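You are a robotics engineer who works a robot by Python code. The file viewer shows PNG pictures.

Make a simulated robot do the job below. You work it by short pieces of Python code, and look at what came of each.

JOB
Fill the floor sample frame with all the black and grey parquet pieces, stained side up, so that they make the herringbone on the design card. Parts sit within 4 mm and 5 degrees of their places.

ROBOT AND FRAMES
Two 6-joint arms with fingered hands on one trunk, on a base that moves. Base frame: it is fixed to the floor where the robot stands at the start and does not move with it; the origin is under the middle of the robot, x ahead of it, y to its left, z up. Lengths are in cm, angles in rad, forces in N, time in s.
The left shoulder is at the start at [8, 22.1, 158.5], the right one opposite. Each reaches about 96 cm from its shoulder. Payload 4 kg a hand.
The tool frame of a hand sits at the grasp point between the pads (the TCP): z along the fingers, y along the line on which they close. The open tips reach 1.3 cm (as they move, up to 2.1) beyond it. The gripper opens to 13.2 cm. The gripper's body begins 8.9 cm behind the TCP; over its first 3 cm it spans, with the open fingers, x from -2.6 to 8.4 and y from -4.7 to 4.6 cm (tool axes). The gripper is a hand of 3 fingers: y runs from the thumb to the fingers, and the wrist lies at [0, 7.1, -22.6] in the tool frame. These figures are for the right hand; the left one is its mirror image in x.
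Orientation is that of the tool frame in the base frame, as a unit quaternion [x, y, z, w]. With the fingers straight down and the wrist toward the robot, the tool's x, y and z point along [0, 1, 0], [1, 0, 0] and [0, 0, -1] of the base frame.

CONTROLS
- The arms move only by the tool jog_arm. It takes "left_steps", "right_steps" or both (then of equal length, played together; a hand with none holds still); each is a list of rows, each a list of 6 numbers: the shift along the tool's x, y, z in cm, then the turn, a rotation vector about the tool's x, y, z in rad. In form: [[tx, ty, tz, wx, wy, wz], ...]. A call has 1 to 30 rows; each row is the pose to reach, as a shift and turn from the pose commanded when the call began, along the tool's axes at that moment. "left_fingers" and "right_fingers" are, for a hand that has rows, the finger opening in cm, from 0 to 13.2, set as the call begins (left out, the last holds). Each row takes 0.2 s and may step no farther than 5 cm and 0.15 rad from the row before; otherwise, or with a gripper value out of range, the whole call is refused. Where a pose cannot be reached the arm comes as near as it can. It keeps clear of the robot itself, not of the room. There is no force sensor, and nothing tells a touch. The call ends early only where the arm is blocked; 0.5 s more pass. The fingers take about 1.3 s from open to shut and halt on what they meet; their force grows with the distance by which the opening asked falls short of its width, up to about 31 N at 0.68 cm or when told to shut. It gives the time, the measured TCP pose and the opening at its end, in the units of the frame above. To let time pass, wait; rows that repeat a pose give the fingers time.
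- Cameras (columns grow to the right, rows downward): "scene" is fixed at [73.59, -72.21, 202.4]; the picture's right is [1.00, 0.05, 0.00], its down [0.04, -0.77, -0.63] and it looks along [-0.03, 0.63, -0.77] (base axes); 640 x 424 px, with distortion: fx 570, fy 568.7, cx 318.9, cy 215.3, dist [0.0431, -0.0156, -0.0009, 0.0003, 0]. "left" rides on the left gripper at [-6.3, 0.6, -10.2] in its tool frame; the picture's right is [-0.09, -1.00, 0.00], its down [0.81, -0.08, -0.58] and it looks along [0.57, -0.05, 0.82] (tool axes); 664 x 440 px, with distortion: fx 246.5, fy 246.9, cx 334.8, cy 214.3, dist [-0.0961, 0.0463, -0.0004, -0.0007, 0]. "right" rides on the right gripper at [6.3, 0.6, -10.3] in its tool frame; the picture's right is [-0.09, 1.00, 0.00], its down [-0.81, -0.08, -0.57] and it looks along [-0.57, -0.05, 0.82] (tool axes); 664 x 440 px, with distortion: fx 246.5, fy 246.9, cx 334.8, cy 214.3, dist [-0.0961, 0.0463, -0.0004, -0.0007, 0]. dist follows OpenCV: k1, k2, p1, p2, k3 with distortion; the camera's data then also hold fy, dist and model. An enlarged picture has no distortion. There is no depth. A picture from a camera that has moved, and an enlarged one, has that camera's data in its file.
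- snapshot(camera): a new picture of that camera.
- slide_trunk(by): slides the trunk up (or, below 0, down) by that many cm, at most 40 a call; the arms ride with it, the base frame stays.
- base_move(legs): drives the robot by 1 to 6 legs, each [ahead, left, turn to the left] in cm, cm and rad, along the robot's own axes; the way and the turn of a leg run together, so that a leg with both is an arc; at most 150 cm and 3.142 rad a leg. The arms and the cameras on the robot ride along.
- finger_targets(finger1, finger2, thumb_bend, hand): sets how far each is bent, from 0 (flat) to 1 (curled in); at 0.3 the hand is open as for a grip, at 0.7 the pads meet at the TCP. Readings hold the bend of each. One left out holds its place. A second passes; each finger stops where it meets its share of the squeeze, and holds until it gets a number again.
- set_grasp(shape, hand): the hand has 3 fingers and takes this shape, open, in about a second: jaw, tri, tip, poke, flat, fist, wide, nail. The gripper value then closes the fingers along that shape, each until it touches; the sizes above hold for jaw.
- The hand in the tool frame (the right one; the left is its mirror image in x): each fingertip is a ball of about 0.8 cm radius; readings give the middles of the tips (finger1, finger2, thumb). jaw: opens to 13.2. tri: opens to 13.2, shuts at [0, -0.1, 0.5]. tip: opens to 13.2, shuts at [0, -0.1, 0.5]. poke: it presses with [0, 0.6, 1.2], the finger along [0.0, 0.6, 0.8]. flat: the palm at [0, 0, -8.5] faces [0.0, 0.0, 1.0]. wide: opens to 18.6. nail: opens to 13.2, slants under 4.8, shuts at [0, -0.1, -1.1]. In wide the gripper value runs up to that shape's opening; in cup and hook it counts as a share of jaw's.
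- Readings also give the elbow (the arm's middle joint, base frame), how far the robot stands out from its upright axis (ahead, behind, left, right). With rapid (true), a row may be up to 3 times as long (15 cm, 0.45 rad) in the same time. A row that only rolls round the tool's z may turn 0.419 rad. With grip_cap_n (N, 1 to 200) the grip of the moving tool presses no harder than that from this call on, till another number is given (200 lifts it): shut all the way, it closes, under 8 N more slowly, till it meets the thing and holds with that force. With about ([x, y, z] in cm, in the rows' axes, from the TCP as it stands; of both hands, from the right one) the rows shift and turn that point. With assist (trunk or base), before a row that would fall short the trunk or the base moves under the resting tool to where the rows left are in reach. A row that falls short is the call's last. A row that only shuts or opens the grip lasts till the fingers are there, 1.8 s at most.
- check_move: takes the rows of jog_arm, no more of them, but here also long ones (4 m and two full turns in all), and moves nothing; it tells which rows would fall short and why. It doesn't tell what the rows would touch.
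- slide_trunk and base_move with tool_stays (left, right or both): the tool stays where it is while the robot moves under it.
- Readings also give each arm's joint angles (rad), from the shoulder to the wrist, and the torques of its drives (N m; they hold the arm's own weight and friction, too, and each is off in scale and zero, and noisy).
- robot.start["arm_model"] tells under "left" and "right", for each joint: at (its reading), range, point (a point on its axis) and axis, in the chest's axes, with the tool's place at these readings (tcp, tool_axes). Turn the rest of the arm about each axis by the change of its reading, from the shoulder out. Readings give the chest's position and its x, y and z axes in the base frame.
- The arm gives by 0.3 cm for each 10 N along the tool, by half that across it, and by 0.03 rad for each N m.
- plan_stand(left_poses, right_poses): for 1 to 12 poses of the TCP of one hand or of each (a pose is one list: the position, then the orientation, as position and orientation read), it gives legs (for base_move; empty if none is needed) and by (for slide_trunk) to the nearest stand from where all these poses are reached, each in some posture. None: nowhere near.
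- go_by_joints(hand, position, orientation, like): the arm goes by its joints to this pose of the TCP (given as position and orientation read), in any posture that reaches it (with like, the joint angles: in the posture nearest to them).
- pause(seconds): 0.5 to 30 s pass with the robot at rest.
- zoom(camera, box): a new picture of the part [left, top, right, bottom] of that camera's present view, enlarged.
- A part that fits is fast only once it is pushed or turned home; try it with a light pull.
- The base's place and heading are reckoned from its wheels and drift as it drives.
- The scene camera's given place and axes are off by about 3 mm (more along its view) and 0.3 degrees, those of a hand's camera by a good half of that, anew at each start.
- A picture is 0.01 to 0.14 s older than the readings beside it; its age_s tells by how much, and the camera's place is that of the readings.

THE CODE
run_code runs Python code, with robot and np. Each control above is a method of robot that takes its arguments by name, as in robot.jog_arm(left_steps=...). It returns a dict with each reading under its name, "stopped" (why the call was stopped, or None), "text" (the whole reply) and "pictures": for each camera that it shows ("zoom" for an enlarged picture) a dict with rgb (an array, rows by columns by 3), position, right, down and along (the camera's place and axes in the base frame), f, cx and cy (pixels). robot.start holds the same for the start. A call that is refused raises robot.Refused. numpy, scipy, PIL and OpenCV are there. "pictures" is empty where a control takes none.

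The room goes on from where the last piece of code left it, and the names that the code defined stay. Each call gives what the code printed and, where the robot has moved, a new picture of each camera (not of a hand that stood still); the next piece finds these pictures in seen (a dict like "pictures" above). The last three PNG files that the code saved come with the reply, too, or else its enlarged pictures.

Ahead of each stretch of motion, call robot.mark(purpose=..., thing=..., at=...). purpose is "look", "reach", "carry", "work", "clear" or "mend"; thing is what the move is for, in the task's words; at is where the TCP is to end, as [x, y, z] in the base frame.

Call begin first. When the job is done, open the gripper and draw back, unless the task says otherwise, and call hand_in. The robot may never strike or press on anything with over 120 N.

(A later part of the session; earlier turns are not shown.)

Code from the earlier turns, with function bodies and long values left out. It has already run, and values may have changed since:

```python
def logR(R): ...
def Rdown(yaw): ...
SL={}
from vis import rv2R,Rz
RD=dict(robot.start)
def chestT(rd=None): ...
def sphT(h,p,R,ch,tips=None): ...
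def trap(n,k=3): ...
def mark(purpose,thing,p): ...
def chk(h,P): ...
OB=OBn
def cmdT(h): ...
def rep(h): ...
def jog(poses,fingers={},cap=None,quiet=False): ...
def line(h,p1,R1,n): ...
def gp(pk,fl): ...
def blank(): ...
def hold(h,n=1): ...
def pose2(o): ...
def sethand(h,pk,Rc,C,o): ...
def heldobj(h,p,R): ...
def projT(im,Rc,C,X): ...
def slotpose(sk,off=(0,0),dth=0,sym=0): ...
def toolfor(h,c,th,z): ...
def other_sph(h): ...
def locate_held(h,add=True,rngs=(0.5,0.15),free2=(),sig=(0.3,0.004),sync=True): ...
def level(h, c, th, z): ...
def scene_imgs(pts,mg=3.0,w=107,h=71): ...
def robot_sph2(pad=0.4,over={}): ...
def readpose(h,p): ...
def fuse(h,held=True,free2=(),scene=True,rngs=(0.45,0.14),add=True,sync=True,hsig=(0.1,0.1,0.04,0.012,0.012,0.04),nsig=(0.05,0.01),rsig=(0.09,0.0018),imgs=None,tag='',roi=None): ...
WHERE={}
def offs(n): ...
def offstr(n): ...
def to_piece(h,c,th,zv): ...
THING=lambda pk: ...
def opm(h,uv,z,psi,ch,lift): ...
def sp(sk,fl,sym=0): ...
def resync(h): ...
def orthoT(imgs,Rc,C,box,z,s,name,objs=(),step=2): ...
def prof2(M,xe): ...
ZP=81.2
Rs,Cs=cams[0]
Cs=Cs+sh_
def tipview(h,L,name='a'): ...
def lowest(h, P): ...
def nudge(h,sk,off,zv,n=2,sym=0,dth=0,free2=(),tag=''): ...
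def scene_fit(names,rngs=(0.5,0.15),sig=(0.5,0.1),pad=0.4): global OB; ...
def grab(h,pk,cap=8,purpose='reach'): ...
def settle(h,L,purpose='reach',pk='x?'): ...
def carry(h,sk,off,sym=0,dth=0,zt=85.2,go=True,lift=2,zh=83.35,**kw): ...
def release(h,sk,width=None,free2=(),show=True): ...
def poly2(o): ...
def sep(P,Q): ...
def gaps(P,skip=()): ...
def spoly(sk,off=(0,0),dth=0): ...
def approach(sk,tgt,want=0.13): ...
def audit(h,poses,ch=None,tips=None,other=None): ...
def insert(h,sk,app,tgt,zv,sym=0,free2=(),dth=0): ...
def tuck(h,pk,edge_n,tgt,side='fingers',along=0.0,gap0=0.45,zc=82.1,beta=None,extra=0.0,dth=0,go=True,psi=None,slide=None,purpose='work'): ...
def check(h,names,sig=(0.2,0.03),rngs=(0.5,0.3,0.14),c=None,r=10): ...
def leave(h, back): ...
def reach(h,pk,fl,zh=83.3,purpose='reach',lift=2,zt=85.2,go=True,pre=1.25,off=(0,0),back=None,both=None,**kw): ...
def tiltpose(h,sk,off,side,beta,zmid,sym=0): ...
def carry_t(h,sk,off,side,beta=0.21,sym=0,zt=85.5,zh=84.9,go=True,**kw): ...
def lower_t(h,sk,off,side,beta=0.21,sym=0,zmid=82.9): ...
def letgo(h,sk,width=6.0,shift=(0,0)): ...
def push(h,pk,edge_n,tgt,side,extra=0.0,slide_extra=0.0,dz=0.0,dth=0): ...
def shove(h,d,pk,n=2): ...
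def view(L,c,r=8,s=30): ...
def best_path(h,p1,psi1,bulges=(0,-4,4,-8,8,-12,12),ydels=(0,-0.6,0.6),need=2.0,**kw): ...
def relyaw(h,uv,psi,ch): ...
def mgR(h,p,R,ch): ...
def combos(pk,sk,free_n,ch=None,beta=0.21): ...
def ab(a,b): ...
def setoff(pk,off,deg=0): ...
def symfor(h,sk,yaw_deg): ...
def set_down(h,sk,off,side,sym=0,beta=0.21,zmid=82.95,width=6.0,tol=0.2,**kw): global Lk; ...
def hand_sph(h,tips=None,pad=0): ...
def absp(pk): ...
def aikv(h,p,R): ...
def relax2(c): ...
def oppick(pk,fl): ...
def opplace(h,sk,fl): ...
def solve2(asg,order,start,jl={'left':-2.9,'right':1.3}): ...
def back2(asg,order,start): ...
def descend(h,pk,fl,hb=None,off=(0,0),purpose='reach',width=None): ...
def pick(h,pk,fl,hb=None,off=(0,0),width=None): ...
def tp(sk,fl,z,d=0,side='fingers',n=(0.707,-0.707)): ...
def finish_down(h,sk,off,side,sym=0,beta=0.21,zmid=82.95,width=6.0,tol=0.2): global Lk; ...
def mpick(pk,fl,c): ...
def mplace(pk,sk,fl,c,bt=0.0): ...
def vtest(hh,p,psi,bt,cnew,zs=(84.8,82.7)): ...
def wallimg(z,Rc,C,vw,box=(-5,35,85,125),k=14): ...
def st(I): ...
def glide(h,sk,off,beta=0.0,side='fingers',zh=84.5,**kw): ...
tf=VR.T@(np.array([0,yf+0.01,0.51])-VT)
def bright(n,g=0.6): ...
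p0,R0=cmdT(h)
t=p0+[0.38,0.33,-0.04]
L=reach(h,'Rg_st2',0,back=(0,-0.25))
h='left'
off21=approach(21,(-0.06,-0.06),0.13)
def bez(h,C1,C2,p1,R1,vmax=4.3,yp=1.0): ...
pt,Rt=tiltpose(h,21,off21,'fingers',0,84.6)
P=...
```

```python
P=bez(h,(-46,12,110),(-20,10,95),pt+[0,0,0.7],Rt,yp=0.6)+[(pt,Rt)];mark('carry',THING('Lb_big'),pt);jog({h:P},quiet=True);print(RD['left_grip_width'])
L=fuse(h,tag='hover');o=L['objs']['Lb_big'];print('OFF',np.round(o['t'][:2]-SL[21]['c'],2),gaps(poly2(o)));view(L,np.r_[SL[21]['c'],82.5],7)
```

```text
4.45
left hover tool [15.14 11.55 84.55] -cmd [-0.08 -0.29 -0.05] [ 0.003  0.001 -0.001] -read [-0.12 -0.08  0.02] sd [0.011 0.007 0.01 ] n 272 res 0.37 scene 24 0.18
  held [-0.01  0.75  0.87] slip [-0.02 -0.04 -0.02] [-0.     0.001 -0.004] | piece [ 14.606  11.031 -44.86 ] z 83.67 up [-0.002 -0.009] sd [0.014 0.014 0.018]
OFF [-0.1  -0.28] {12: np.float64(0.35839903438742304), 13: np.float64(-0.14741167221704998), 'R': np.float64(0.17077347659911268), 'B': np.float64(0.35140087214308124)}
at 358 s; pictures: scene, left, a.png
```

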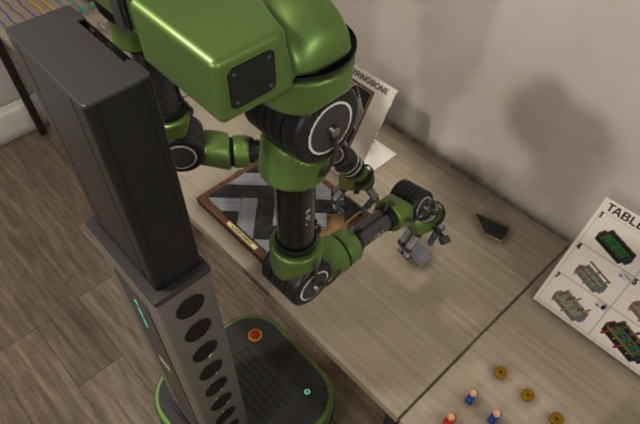

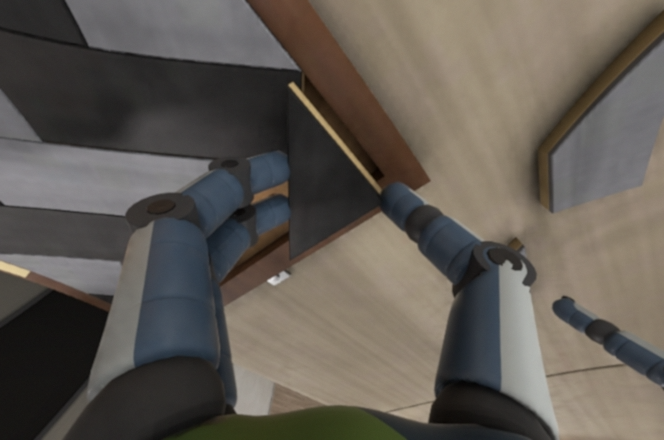

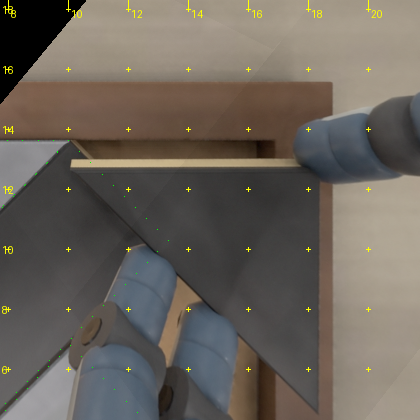

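```python
L=lower_t(h,21,off21,'thumb',beta=0.02,zmid=83.38);o=L['objs']['Lb_big'];print(gaps(poly2(o)));view(L,np.r_[SL[21]['c'],82.5],7)
```

```text
left down tool [15.14 11.75 83.53] -cmd [-0.08 -0.08  0.15] [0.004 0.    0.003] -read [ 0.01 -0.07  0.04] sd [0.012 0.006 0.011] n 226 res 0.25 scene 18 1.04
  held [-0.01  0.75  0.87] slip [ 0.  0. -0.] [-0.  0. -0.] | piece [ 14.596  11.21  -44.81 ] z 82.67 up [0.011 0.004] sd [0.017 0.016 0.022]
  OFF [-0.11 -0.1 ] w 4.45
{12: np.float64(0.2262186790789178), 13: np.float64(-0.0318401992878421), 'R': np.float64(0.17669952927772314), 'B': np.float64(0.17018644258770266)}
at 359 s; pictures: scene, left, a.png
```

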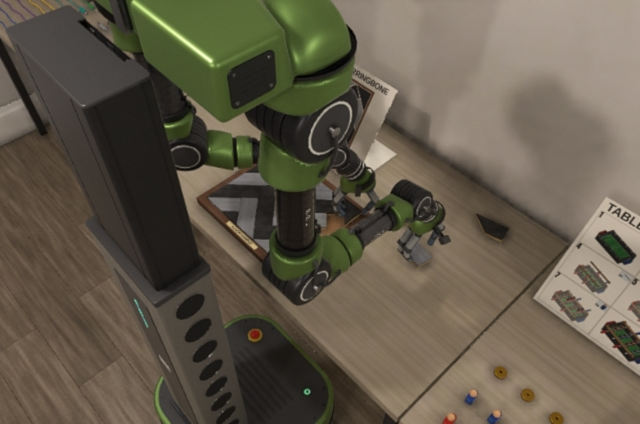

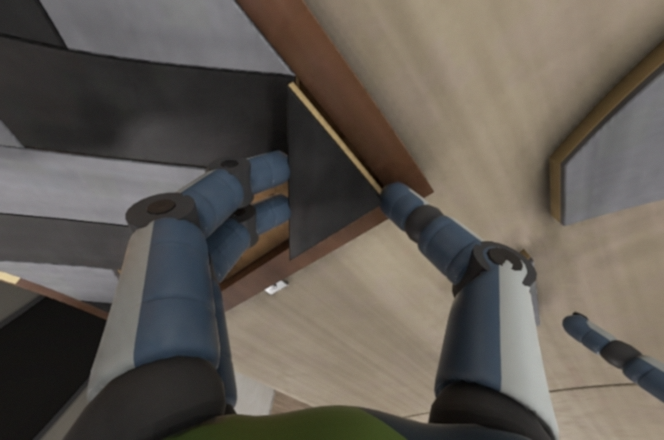

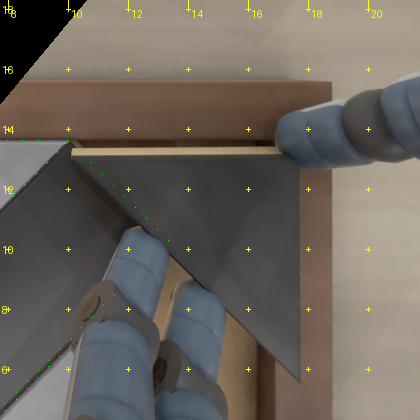

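```python
p0,R0=cmdT(h);t=p0+[0.11,0.10,-0.24];mark('carry',THING('Lb_big'),t);jog({h:[(t,R0)]},quiet=True)
L=fuse(h,tag='in');o=L['objs']['Lb_big'];g=gaps(poly2(o));print(np.round(o['t'][:2]-SL[21]['c'],2),g)
if min(g.values())>0.02: L=letgo(h,21,5.3);print(offs('Lb_big'),absp('Lb_big'))
orthoT(L['imgs'],L['Rc'],L['C'],(9,19,5,15),ZP+1.26,80,'a',[OB[n] for n in WHERE],1);bright('a')
```

```text
left in tool [15.24 11.9  83.27] -cmd [-0.01  0.05 -0.02] [0. 0. 0.] -read [-0.15 -0.02  0.02] sd [0.012 0.006 0.011] n 227 res 0.28 scene 17 0.31
  held [0.   0.75 0.88] slip [0.01 0.   0.01] [ 0.002  0.002 -0.001] | piece [ 14.702  11.357 -44.751] z 82.40 up [0.009 0.005] sd [0.016 0.016 0.022]
[-0.01  0.04] {12: np.float64(0.19864240338376593), 13: np.float64(0.14208016274970348), 'R': np.float64(0.06635586043066866), 'B': np.float64(0.020934953434519343)}
left let go tool [15.24 11.89 83.27] -cmd [ 0.   -0.01  0.01] [ 0. -0. -0.] -read [-0.15 -0.02  0.02] sd [0.012 0.006 0.011] n 178 res 0.32 scene 0 
   Lb_big 21 moved [-0.081 -0.081] -0.39 sd [0.212 0.213] OFF [-0.09 -0.04 -0.14] n 17 0
  edge residuals [-0.002  0.     0.021] {12: 0.19, 13: 0.05, 'R': 0.16, 'B': 0.1}
[-0.08724512 -0.03755362 -0.14431424] (np.float64(-0.035137199988101116), np.float64(-0.08824603835976205))
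at 360 s; pictures: scene, left, a.png
```

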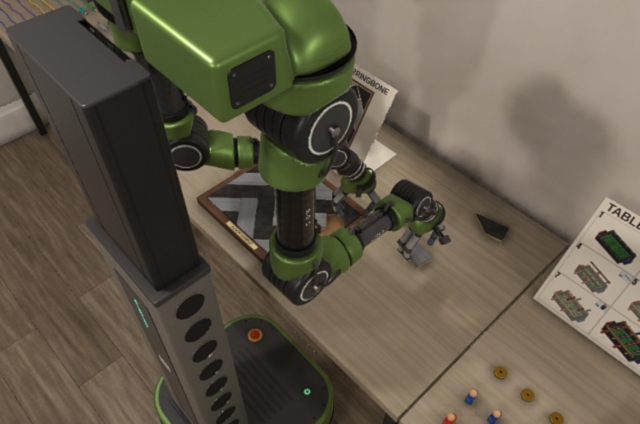

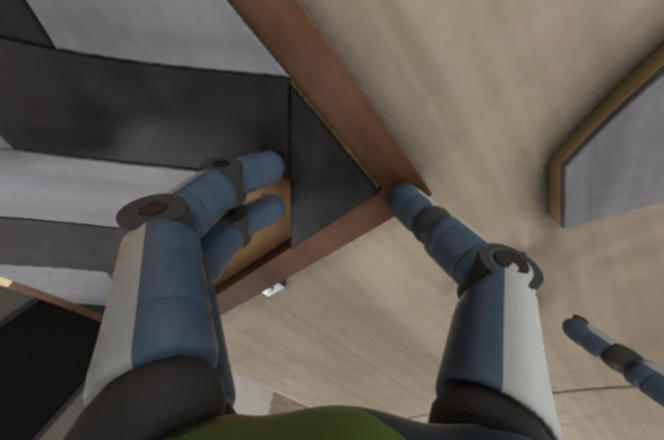

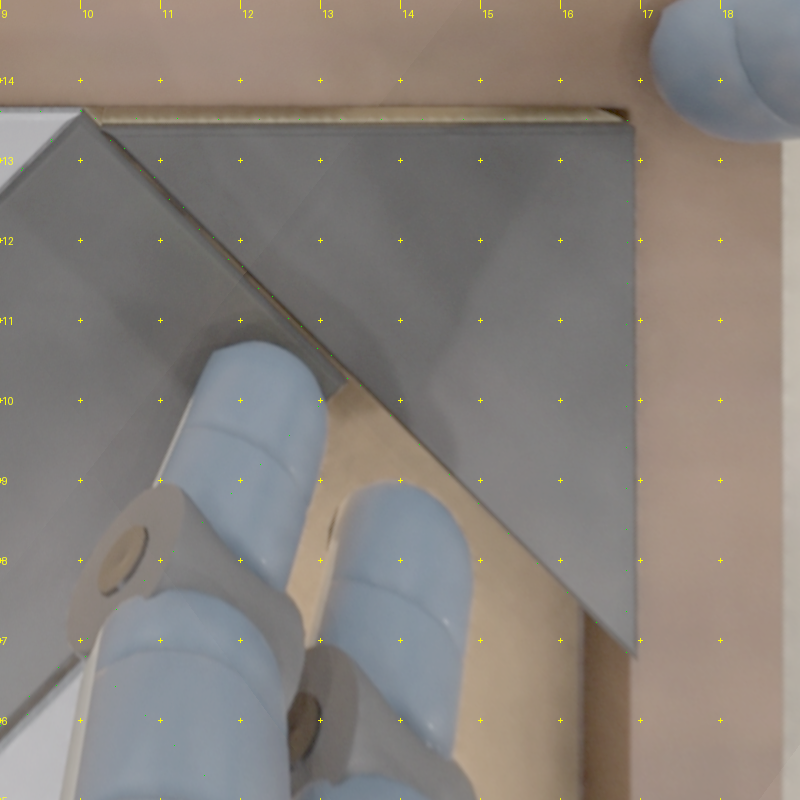

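```python
setoff('Lb_big',(0.0,-0.11),-0.1);h='left';p0,R0=cmdT(h);t=np.array([-30,-2,96.]);P0=[(p0+[0,0,0.6],R0),(p0+[-0.6,-0.4,2.2],R0)]
P=P0+best_path(h,t,np.radians(-125),lift=0,drop=0,start=P0[-1],need=5);print(lowest(h,P[1:]),chk(h,P),len(P));assert chk(h,P)=='every row is in reach'
mark('clear',THING('Lb_big'),t);jog({h:P})
h='right';L=pick(h,'Rg_st2',0,hb=1.02);view(L,OB['Rg_st2']['t'],8)
```

```text
path {'n': 14.0, 'mg': 0.11, 'dq': 0.16, 'tilt': 0.01, 'q3': 1.64, 'q2': -0.35, 'card': 9.04, 'wall': 31.58, 'box': 35.28, 'card2': 43.27, 'arm': 10.96} bulge -4 0
2.0344412106809386 every row is in reach 16
left t 364.1 read [-30.06  -1.72  95.94] yaw -125.4 -cmd [-0.06  0.28 -0.06] [-0.003 -0.003 -0.007] w 5.27 [[-1.18, 3.4, 0.41], [1.22, 3.34, 0.47], [0.0, -3.53, 0.37]] zc 151.18
right at piece tool [35.31 15.43 81.13] -cmd [0.12 0.12 0.11] [ 0.003 -0.004  0.002] -read [-0.06 -0.15 -0.06] sd [0.01  0.006 0.016] n 207 res 0.44 scene 0 
  off grip [ 0.1  -0.14 -0.11] tilt [ 0.004  0.003 -0.002]
right gripped tool [35.26 15.39 81.04] -cmd [-0.05 -0.05  0.02] [-0.001 -0.001  0.001] -read [-0.07 -0.15 -0.04] sd [0.021 0.02  0.024] n 187 res 0.29 scene 32 0.38
  held [-0.67 -0.27  1.  ] slip [ 0.03 -0.15 -0.  ] [ 0.002 -0.001  0.002] | piece [ 34.658  15.774 169.444] z 80.04 up [ 0.    -0.002] sd [0.024 0.021 0.029]
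  w 4.39 [[1.23, 2.98, 0.53], [-1.24, 3.06, 0.52], [0.01, -3.05, 0.38]] tip out [0.62 0.71 0.69] tip height [1.05 1.05 1.02]
at 368 s; pictures: scene, right, left, a.png
```

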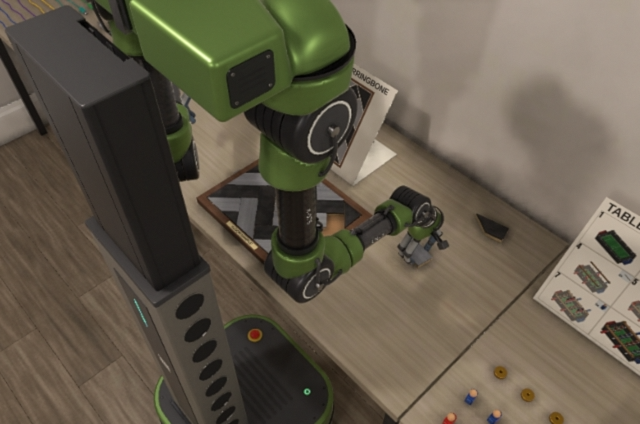

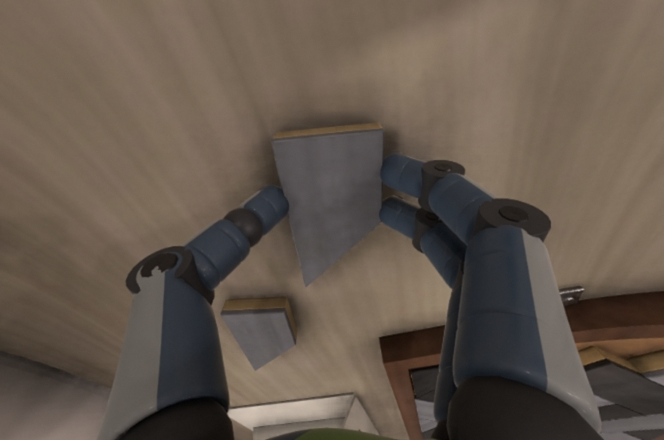

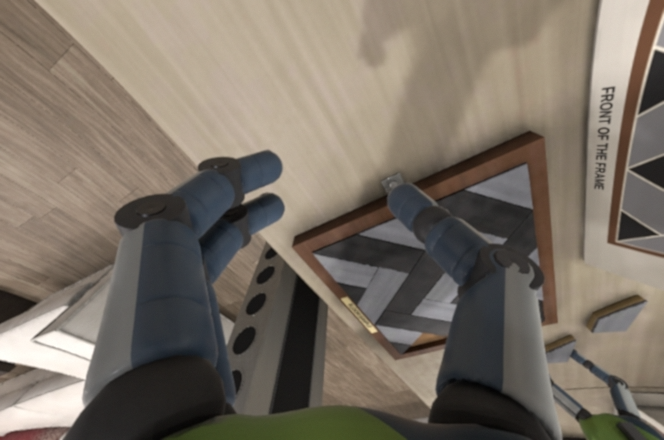

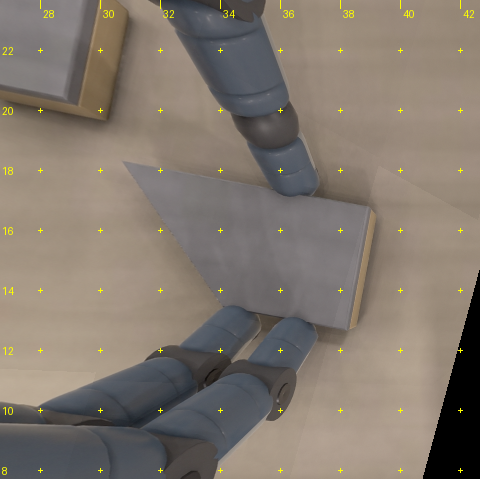

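```python
off20=np.array(ab(-0.05,-0.05));print(off20,{k:round(float(v),2) for k,v in gaps(spoly(20,off20)).items()})
L=carry_t(h,20,off20,'fingers',beta=0.02,zh=84.65,need=1.5);o=L['objs']['Rg_st2'];print('OFF',np.round(o['t'][:2]-SL[20]['c'],2),{k:round(float(v),2) for k,v in gaps(poly2(o)).items()});view(L,np.r_[SL[20]['c'],82.5],8)
```

```text
[-0.07071068  0.        ] {13: 0.21, 14: 0.06, 21: 0.04, 'R': 0.15}
path {'n': 34.0, 'mg': 0.05, 'dq': 0.19, 'tilt': 0.3, 'q3': 1.53, 'q2': -0.16, 'card': 13.24, 'wall': 27.95, 'box': 74.83, 'card2': 18.35, 'arm': 23.92} bulge 0 0
low 0.57 every row is in reach {'n': 8.0, 'mg': 0.08, 'dq': 0.14, 'tilt': 0.2, 'q3': 1.52, 'q2': -0.07, 'card': 13.22, 'wall': 32.69, 'box': 74.96, 'card2': 36.13} down 0.3
  w 4.34
right hover tool [13.91  6.51 84.55] -cmd [-0.08  0.18  0.1 ] [ 0.001  0.001 -0.003] -read [-0.12  0.03 -0.03] sd [0.024 0.017 0.025] n 203 res 0.37 scene 0 
  held [-0.66 -0.28  1.  ] slip [ 0.   -0.01  0.  ] [ 0.001  0.003 -0.001] | piece [ 14.167   5.832 -45.077] z 83.55 up [0.014 0.015] sd [0.027 0.025 0.038]
OFF [-0.16  0.18] {13: 0.02, 14: 0.13, 21: -0.01, 'R': 0.24}
at 376 s; pictures: scene, right, a.png
```

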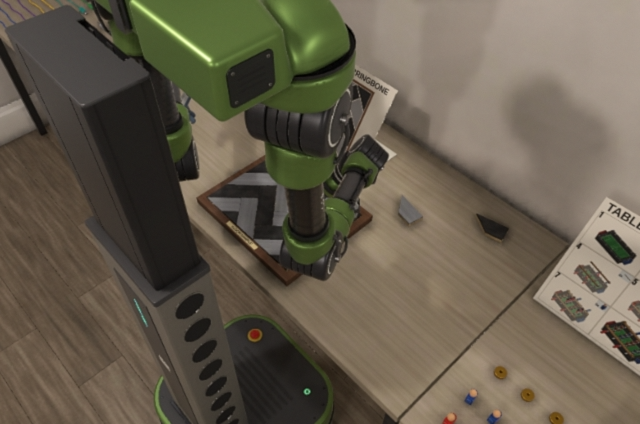

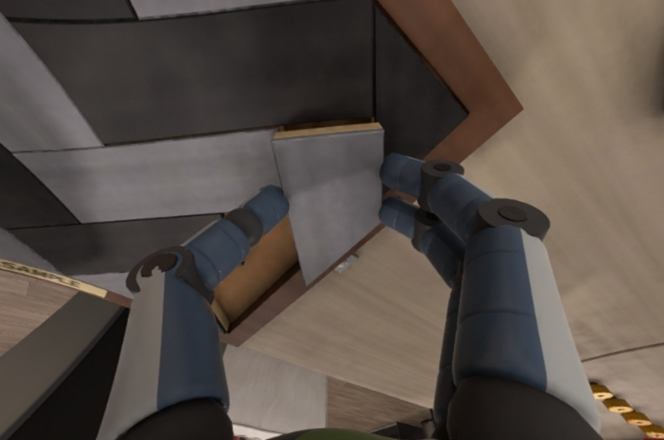

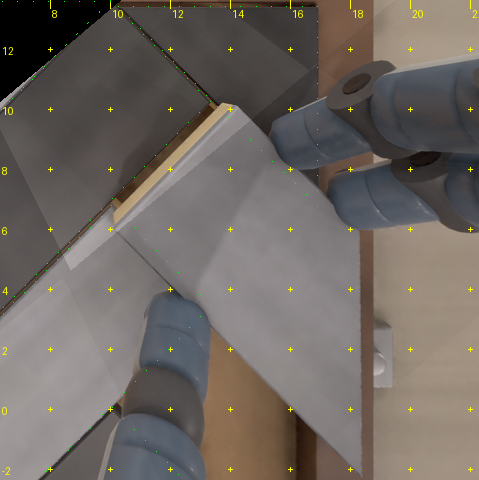

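```python
L=lower_t(h,20,off20+[0.03,-0.06],'fingers',beta=0.015,zmid=83.52);o=L['objs']['Rg_st2'];print({k:round(float(v),2) for k,v in gaps(poly2(o)).items()});view(L,np.r_[SL[20]['c'],82.5],8)
```

```text
right down tool [13.96  6.26 83.36] -cmd [-0.07 -0.01  0.04] [-0.003  0.006 -0.   ] -read [-0.08 -0.04  0.04] sd [0.022 0.018 0.023] n 191 res 0.28 scene 0 
  held [-0.65 -0.28  1.03] slip [ 0.02 -0.    0.03] [-0.001  0.016  0.006] | piece [ 14.203   5.593 -45.347] z 82.34 up [0.025 0.003] sd [0.025 0.025 0.036]
  OFF [-0.13 -0.06] w 4.31
{13: 0.21, 14: -0.01, 21: 0.12, 'R': 0.2}
at 376 s; pictures: scene, right, a.png
```

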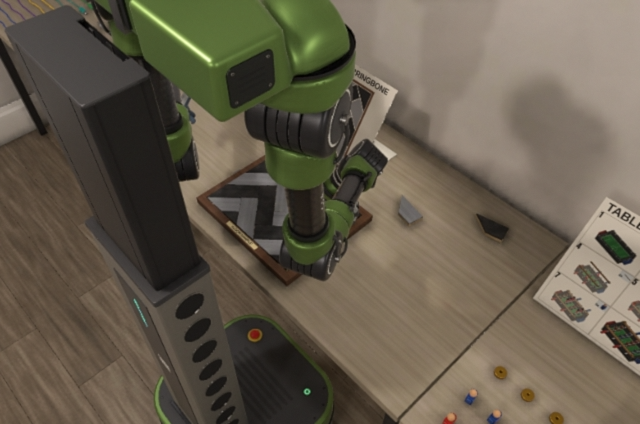

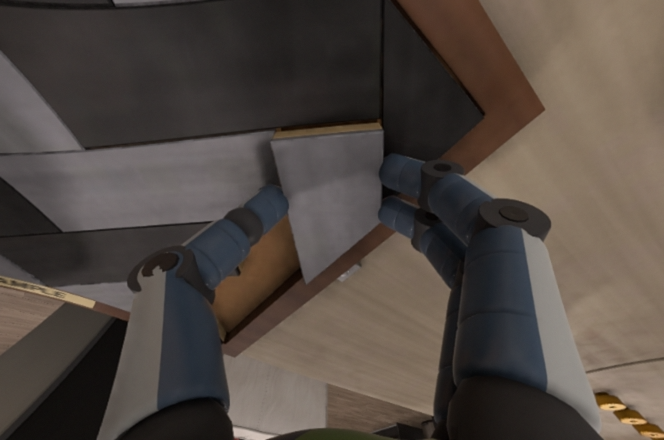

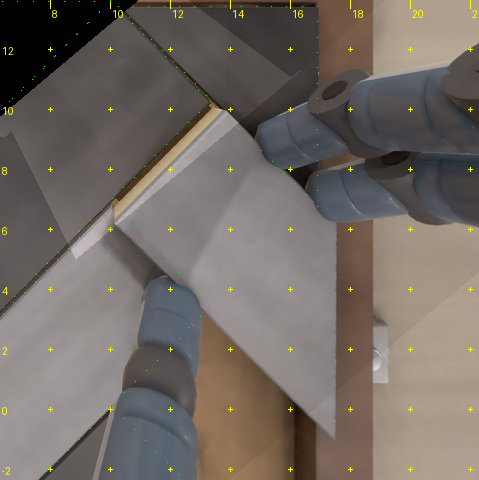

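```python
p0,R0=cmdT(h);t=p0+np.r_[ab(-0.07,0.24),0];mark('carry',THING('Rg_st2'),t);jog({h:[(t,R0)]},quiet=True)
L=fuse(h,free2=['Lb_big'],nsig=(0.08,0.01),tag='in');o=L['objs']['Rg_st2'];g=gaps(poly2(o));print(np.round(o['t'][:2]-SL[20]['c'],2),{k:round(float(v),2) for k,v in g.items()})
if g['R']>0.02 and g[13]>0 and g[14]>0: L=letgo(h,20,5.2);print(offs('Rg_st2'),absp('Rg_st2'))
orthoT(L['imgs'],L['Rc'],L['C'],(8,20,-2,14.5),ZP+1.26,60,'a',[OB[n] for n in WHERE],1);bright('a',0.75)
```

```text
right in tool [14.03  6.39 83.36] -cmd [-0.04 -0.09  0.  ] [-0.001  0.002  0.   ] -read [-0.02 -0.   -0.04] sd [0.023 0.018 0.024] n 190 res 0.36 scene 0 
  held [-0.64 -0.3   1.03] slip [ 0.   -0.02 -0.  ] [-0.     0.001  0.   ] | piece [ 14.261   5.706 -45.361] z 82.34 up [0.028 0.003] sd [0.026 0.025 0.037]
   Lb_big 21 moved [0. 0.] 0.00 sd [0.08 0.08] OFF [ 0.   -0.11 -0.1 ] n 0 0
[-0.07  0.05] {13: 0.17, 14: 0.11, 21: -0.01, 'R': 0.14}
right let go tool [14.1   6.51 83.3 ] -cmd [ 0.07  0.12 -0.06] [-0.     0.    -0.001] -read [-0.1  -0.02 -0.02] sd [0.021 0.016 0.022] n 140 res 0.30 scene 0 
   Rg_st2 20 moved [0.015 0.015] 0.75 sd [0.215 0.213] OFF [-0.06  0.06  0.4 ] n 18 0
  edge residuals [-0.009  0.     0.01 ] {13: 0.16, 14: 0.09, 21: -0.02, 'R': 0.1}
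[-0.05513781  0.06417767  0.40091612] (np.float64(-0.08436878947210105), np.float64(0.0063921467325491))
at 378 s; pictures: scene, right, a.png
```

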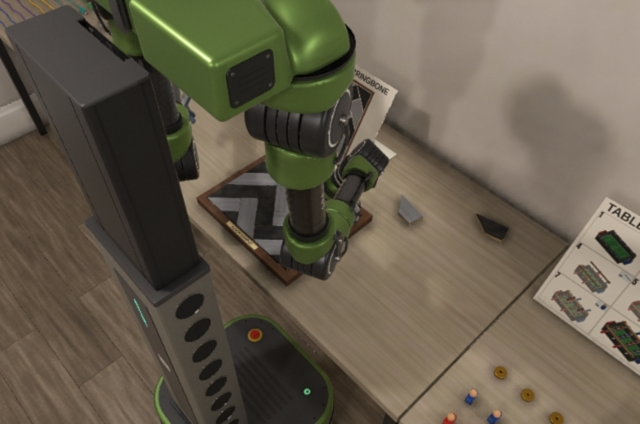

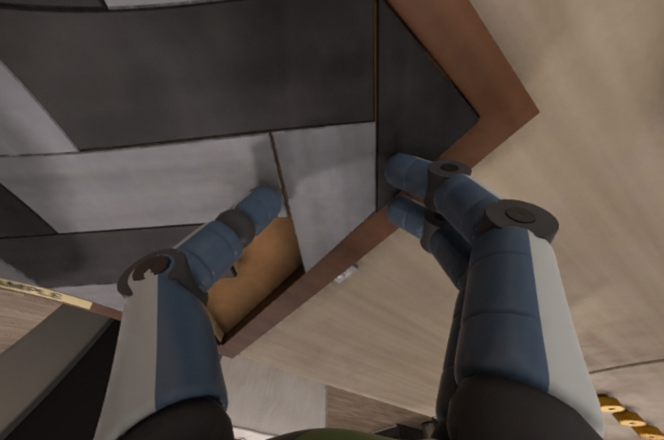

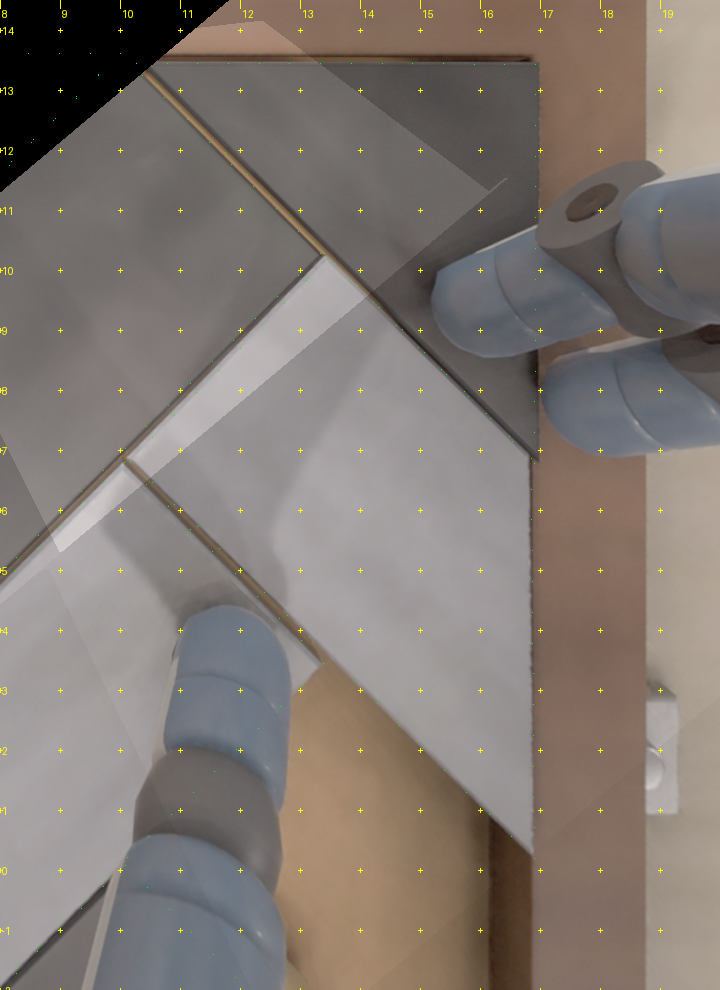

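```python
setoff('Rg_st2',ab(-0.15,0.01),0.4);setoff('Lb_big',(0.03,-0.06),-0.1)
uv,ps=gp('Rb_st',0);print(audit(h,[(np.r_[uv,z],Rdown(ps)) for z in (81,83.3,85.5)]))
L=reach(h,'Rb_st',0);L=pick(h,'Rb_st',0,hb=1.0);view(L,OB['Rb_st']['t'],8)
```

```text
{'n': 3.0, 'mg': 0.47, 'dq': 0.21, 'tilt': 0.0, 'q3': 0.5, 'q2': 0.51, 'card': 32.09, 'wall': 6.82, 'box': 99.0, 'card2': 9.14}
path {'n': 21.0, 'mg': 0.26, 'dq': 0.11, 'tilt': 0.01, 'q3': 0.71, 'q2': -0.01, 'card': 13.05, 'wall': 6.87, 'box': 74.92, 'card2': 9.15, 'arm': 23.98}
low 1.39 every row is in reach
right over piece tool [44.15 36.31 83.54] -cmd [ 0.14 -0.16  0.24] [-0.001 -0.007  0.   ] -read [-0.16 -0.14 -0.02] sd [0.011 0.006 0.021] n 131 res 0.20 scene 0 
right at piece tool [43.98 36.49 81.08] -cmd [-0.03  0.02  0.08] [ 0.005 -0.     0.   ] -read [-0.06 -0.2  -0.06] sd [0.011 0.005 0.017] n 120 res 0.14 scene 0 
  off grip [-0.03 -0.03 -0.08] tilt [ 0.005  0.002 -0.   ]
right gripped tool [43.97 36.53 81.04] -cmd [-0.02  0.04 -0.04] [-0.001  0.001  0.001] -read [-0.07 -0.15 -0.07] sd [0.021 0.027 0.03 ] n 104 res 0.49 scene 50 0.15
  held [-0.58 -0.27  1.02] slip [-0.02 -0.04 -0.04] [ 0.003 -0.002 -0.006] | piece [  43.339   36.67  -166.965] z 80.02 up [ 0.004 -0.002] sd [0.02  0.026 0.031]
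  w 4.37 [[1.23, 2.89, 0.54], [-1.23, 2.99, 0.47], [-0.02, -3.03, 0.34]] tip out [0.54 0.63 0.67] tip height [1.06 1.12 1.09]
at 386 s; pictures: scene, right, a.png
```

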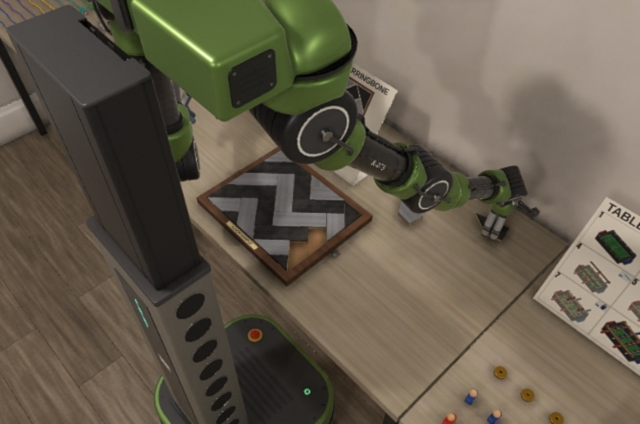

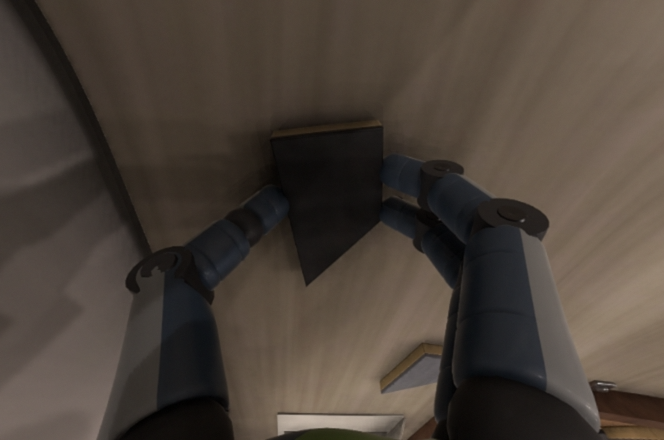

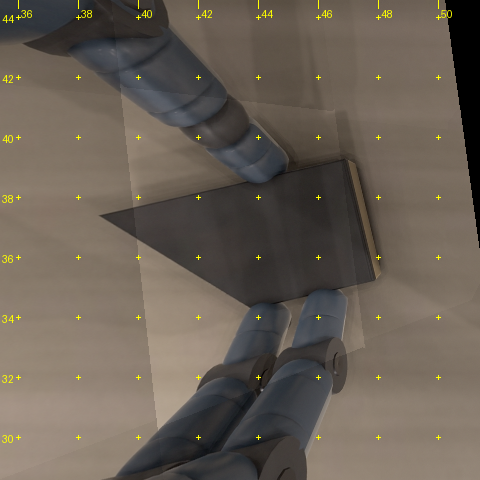

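```python
scene_fit(['Lb_big','Rg_st2','Lg_rect2','Rb_rect1','Lg_st1','Rb_tri'],(0.22,0.12),(0.06,0.01))
pts=np.array([[u,v,82.] for u in (4,19) for v in (-15,15)])
orthoT(scene_imgs(pts,1),Rs,Cs,(2,20,-15,15),ZP+1.26,40,'b',[OB[n] for n in WHERE],1);bright('b',0.8)
for k in (19,18): print(k,{j:round(float(v),2) for j,v in gaps(spoly(k,ab(-0.06,0.03))).items()})
```

```text
Lb_big [ 14.74  11.25 -45.1 ] moved [0. 0. 0.] n 0 sd [0.06 0.06] res 0.09 OFF [ 0.03 -0.06 -0.1 ]
Rg_st2 [ 14.21   5.75 -44.41] moved [-0.02 -0.02  0.19] n 18 sd [0.046 0.046] res 0.09 OFF [-0.12  0.09  0.59]
Lg_rect2 [ 6.6700e+00  6.0000e-02 -1.3513e+02] moved [ 0.01 -0.01  0.09] n 17 sd [0.049 0.049] res 0.09 OFF [-0.12  0.06 -0.13]
Rb_rect1 [ 6.67 -6.64 44.83] moved [ 0.01 -0.    0.13] n 36 sd [0.022 0.022] res 0.09 OFF [-0.12  0.15 -0.17]
Lg_st1 [   8.9   -10.79 -135.2 ] moved [-0.02 -0.02  0.1 ] n 18 sd [0.043 0.043] res 0.09 OFF [-0.15  0.15 -0.2 ]
Rb_tri [ 13.35 -12.31   0.04] moved [-0.   -0.    0.04] n 18 sd [0.043 0.043] res 0.09 OFF [-0.22  0.14  0.04]
19 {14: 0.14, 15: 0.08, 20: 0.04, 'R': 0.1}
18 {15: 0.18, 16: 0.11, 17: 0.17, 'R': 0.1, 'F': 0.19}
at 386 s; pictures: b.png
```

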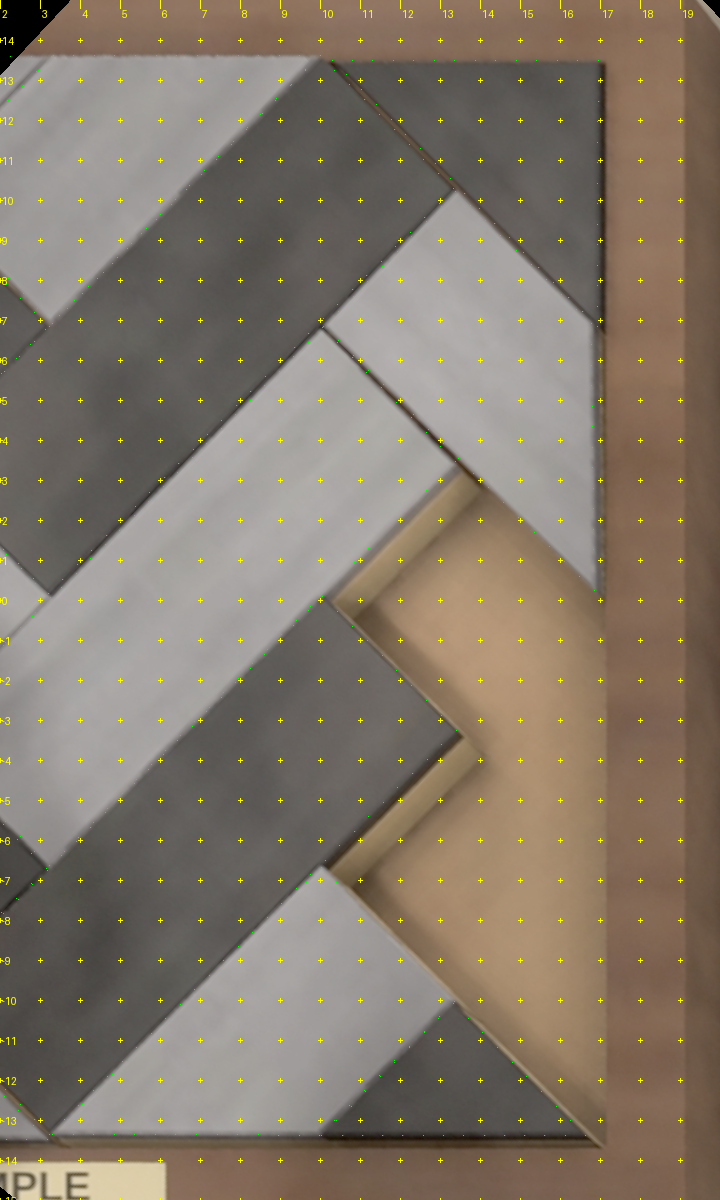

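```python
off19=np.array(ab(-0.07,0.02))
L=carry_t(h,19,off19,'fingers',beta=0.015,zh=84.65,need=1.5);o=L['objs']['Rb_st'];print('OFF',np.round(o['t'][:2]-SL[19]['c'],2),'want',np.round(off19,2),{k:round(float(v),2) for k,v in gaps(poly2(o)).items()});view(L,np.r_[SL[19]['c'],82.5],8)
```

```text
path {'n': 22.0, 'mg': 0.32, 'dq': 0.14, 'tilt': 0.0, 'q3': 0.58, 'q2': -0.18, 'card': 16.04, 'wall': 6.86, 'box': 76.23, 'card2': 9.2, 'arm': 22.41}
low 0.55 every row is in reach {'n': 8.0, 'mg': 0.31, 'dq': 0.08, 'tilt': 0.02, 'q3': 1.65, 'q2': -0.18, 'card': 16.05, 'wall': 30.97, 'box': 76.32, 'card2': 27.5} down 0.36
  w 4.3
right hover tool [13.89 -0.34 84.52] -cmd [-0.19  0.11  0.07] [ 0.003 -0.003 -0.007] -read [-0.09  0.02 -0.05] sd [0.032 0.065 0.044] n 235 res 0.17 scene 0 
  held [-0.56 -0.32  1.03] slip [ 0.03 -0.05  0.01] [0.006 0.002 0.001] | piece [ 14.046  -0.973 -45.468] z 83.49 up [0.01  0.012] sd [0.034 0.066 0.049]
OFF [-0.29  0.16] want [-0.04  0.06] {14: -0.12, 15: -0.03, 20: 0.13, 'R': 0.36}
at 391 s; pictures: scene, right, a.png
```

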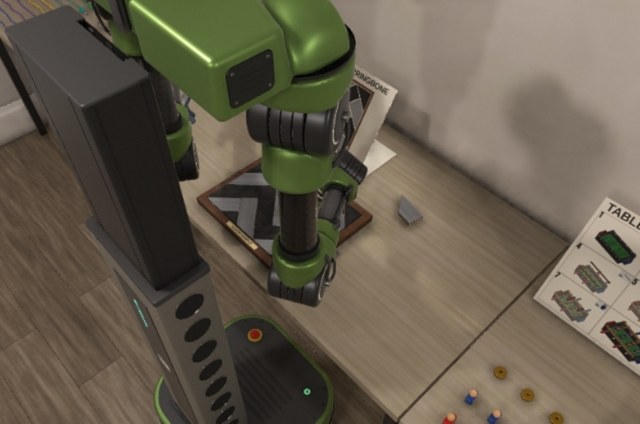

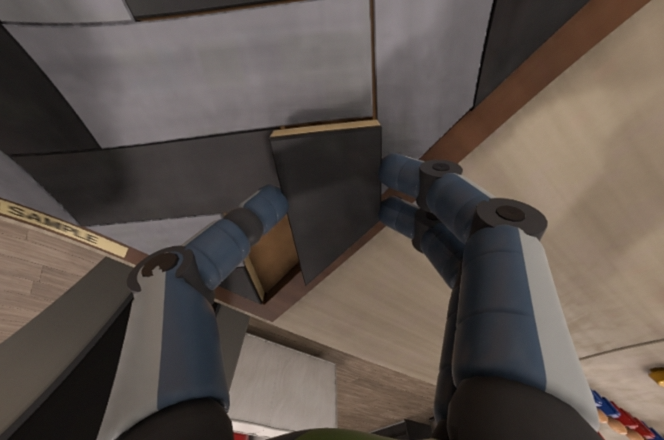

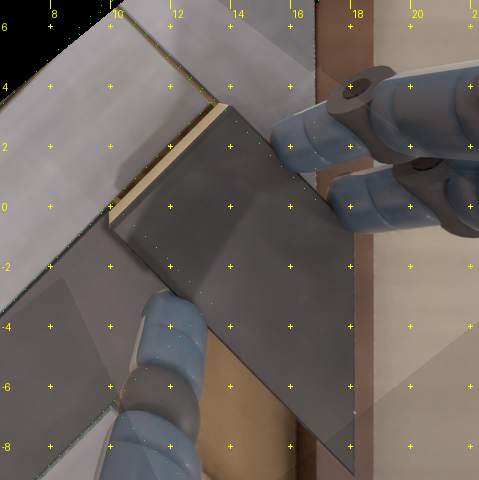

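```python
L=lower_t(h,19,off19+[0.07,0.0],'fingers',beta=0.015,zmid=83.54);o=L['objs']['Rb_st'];print({k:round(float(v),2) for k,v in gaps(poly2(o)).items()})
orthoT(L['imgs'],L['Rc'],L['C'],(6,20,-10,7),ZP+1.26,55,'a',[OB[n] for n in WHERE],1);bright('a',0.75)
```

```text
right down tool [14.26 -0.29 83.43] -cmd [0.05 0.15 0.09] [-0.005  0.003 -0.   ] -read [-0.06 -0.01  0.07] sd [0.031 0.065 0.041] n 242 res 0.22 scene 0 
  held [-0.55 -0.34  1.05] slip [ 0.   -0.02  0.02] [ 0.003  0.011 -0.003] | piece [ 14.392  -0.932 -44.846] z 82.38 up [0.026 0.014] sd [0.033 0.067 0.046]
  OFF [0.06 0.2 ] w 4.3
{14: 0.09, 15: 0.23, 20: -0.11, 'R': 0.0}
at 392 s; pictures: scene, right, a.png
```

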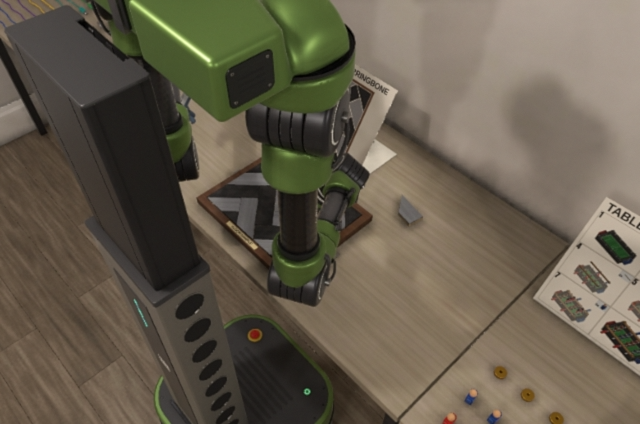

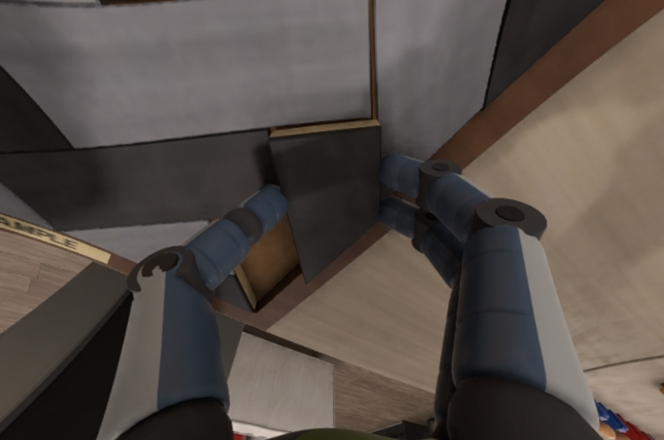

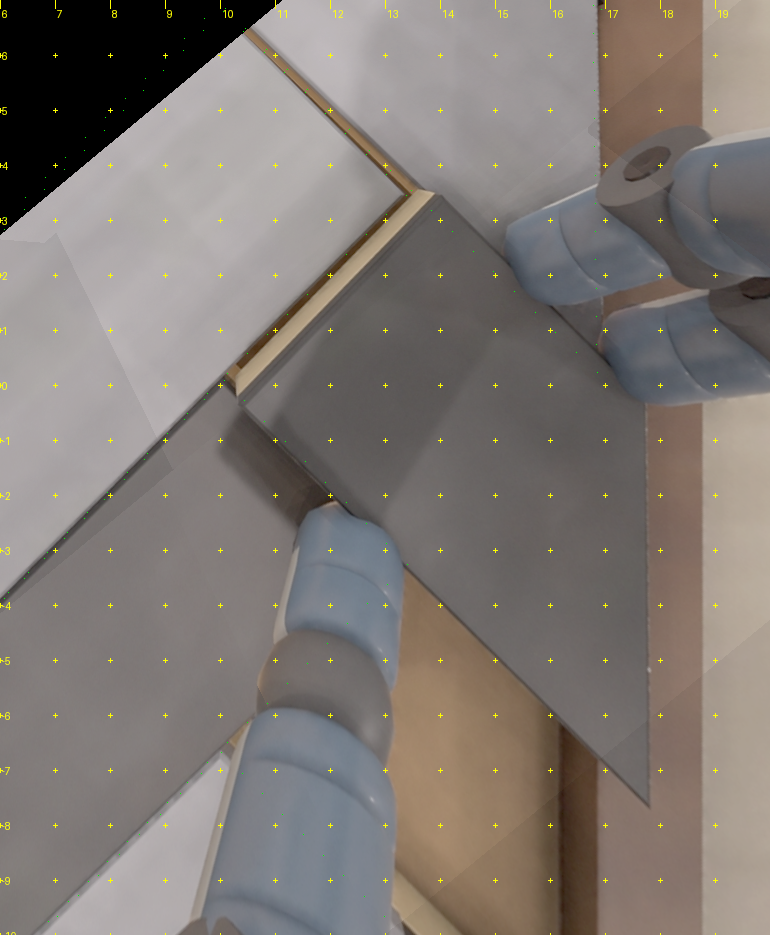

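```python
setoff('Rg_st2',ab(-0.15,0.12),0.2);setoff('Lb_big',(0.06,0.0),0)
p0,R0=cmdT(h);t=p0+[-0.16,-0.03,-0.05];mark('carry',THING('Rb_st'),t);jog({h:[(t,R0)]},quiet=True)
L=fuse(h,free2=['Rg_st2'],nsig=(0.08,0.01),tag='in');o=L['objs']['Rb_st'];g=gaps(poly2(o));print(np.round(o['t'][:2]-SL[19]['c'],2),{k:round(float(v),2) for k,v in g.items()})
if g['R']>0.04 and g[14]>-0.02 and g[15]>0: L=letgo(h,19,5.2);print(offs('Rb_st'),absp('Rb_st'))
orthoT(L['imgs'],L['Rc'],L['C'],(6,20,-14,7),ZP+1.26,50,'a',[OB[n] for n in WHERE],1);bright('a',0.75)
```

```text
right in tool [14.25 -0.29 83.43] -cmd [0.15 0.02 0.05] [-0.     0.001 -0.   ] -read [-0.05 -0.01  0.08] sd [0.031 0.066 0.041] n 241 res 0.18 scene 0 
  held [-0.55 -0.33  1.05] slip [-0.    0.   -0.01] [ 0.003 -0.003  0.001] | piece [ 14.387  -0.938 -44.911] z 82.39 up [0.026 0.018] sd [0.033 0.067 0.047]
   Rg_st2 20 moved [0. 0.] 0.00 sd [0.08 0.08] OFF [-0.02  0.19  0.2 ] n 0 0
[0.06 0.19] {14: 0.1, 15: 0.22, 20: 0.03, 'R': 0.01}
at 392 s; pictures: scene, a.png
```

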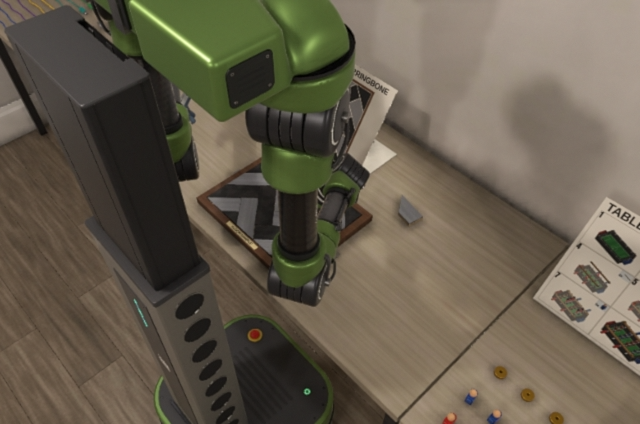

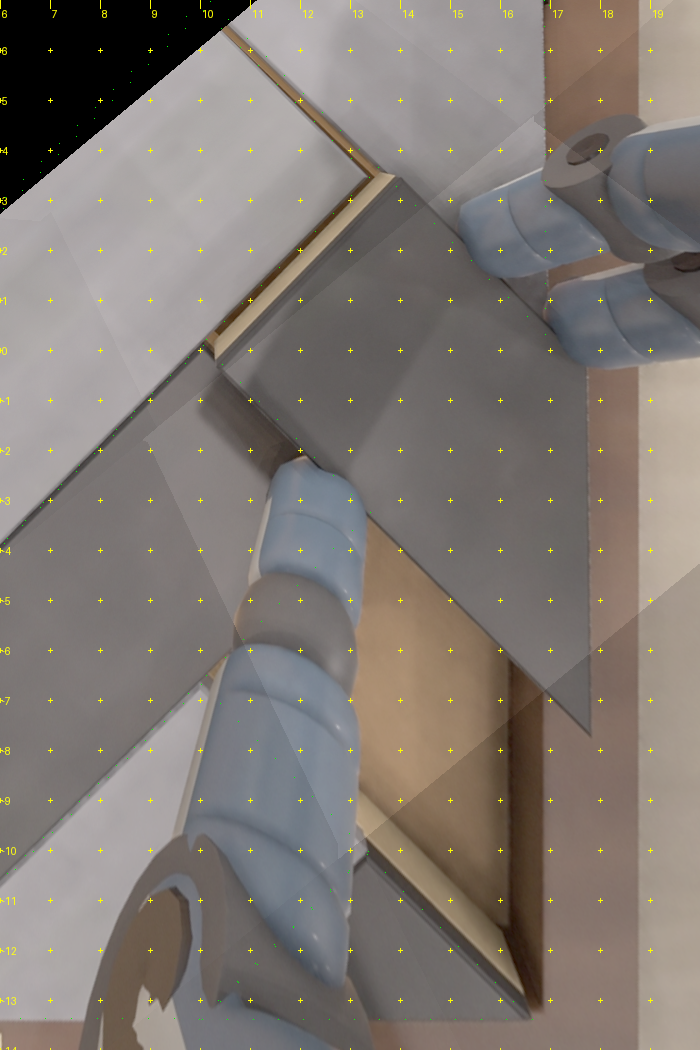

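```python
L=letgo(h,19,5.2);print(offs('Rb_st'),absp('Rb_st'))
orthoT(L['imgs'],L['Rc'],L['C'],(6,20,-14,7),ZP+1.26,50,'a',[OB[n] for n in WHERE],1);bright('a',0.75)
```

```text
right let go tool [14.11 -0.31 83.37] -cmd [-0.14 -0.02 -0.05] [ 0.     0.001 -0.   ] -read [-0.09  0.03 -0.04] sd [0.026 0.052 0.034] n 175 res 0.22 scene 0 
   Rb_st 19 moved [-0.105 -0.104] -0.04 sd [0.214 0.214] OFF [-0.05  0.09  0.06] n 13 0
  edge residuals [-0.003  0.001  0.002] {14: 0.1, 15: 0.08, 20: 0.18, 'R': 0.12}
[-0.04795796  0.08899467  0.05690368] (np.float64(-0.09684013305554197), np.float64(0.029017331461991862))
at 393 s; pictures: scene, right, a.png
```

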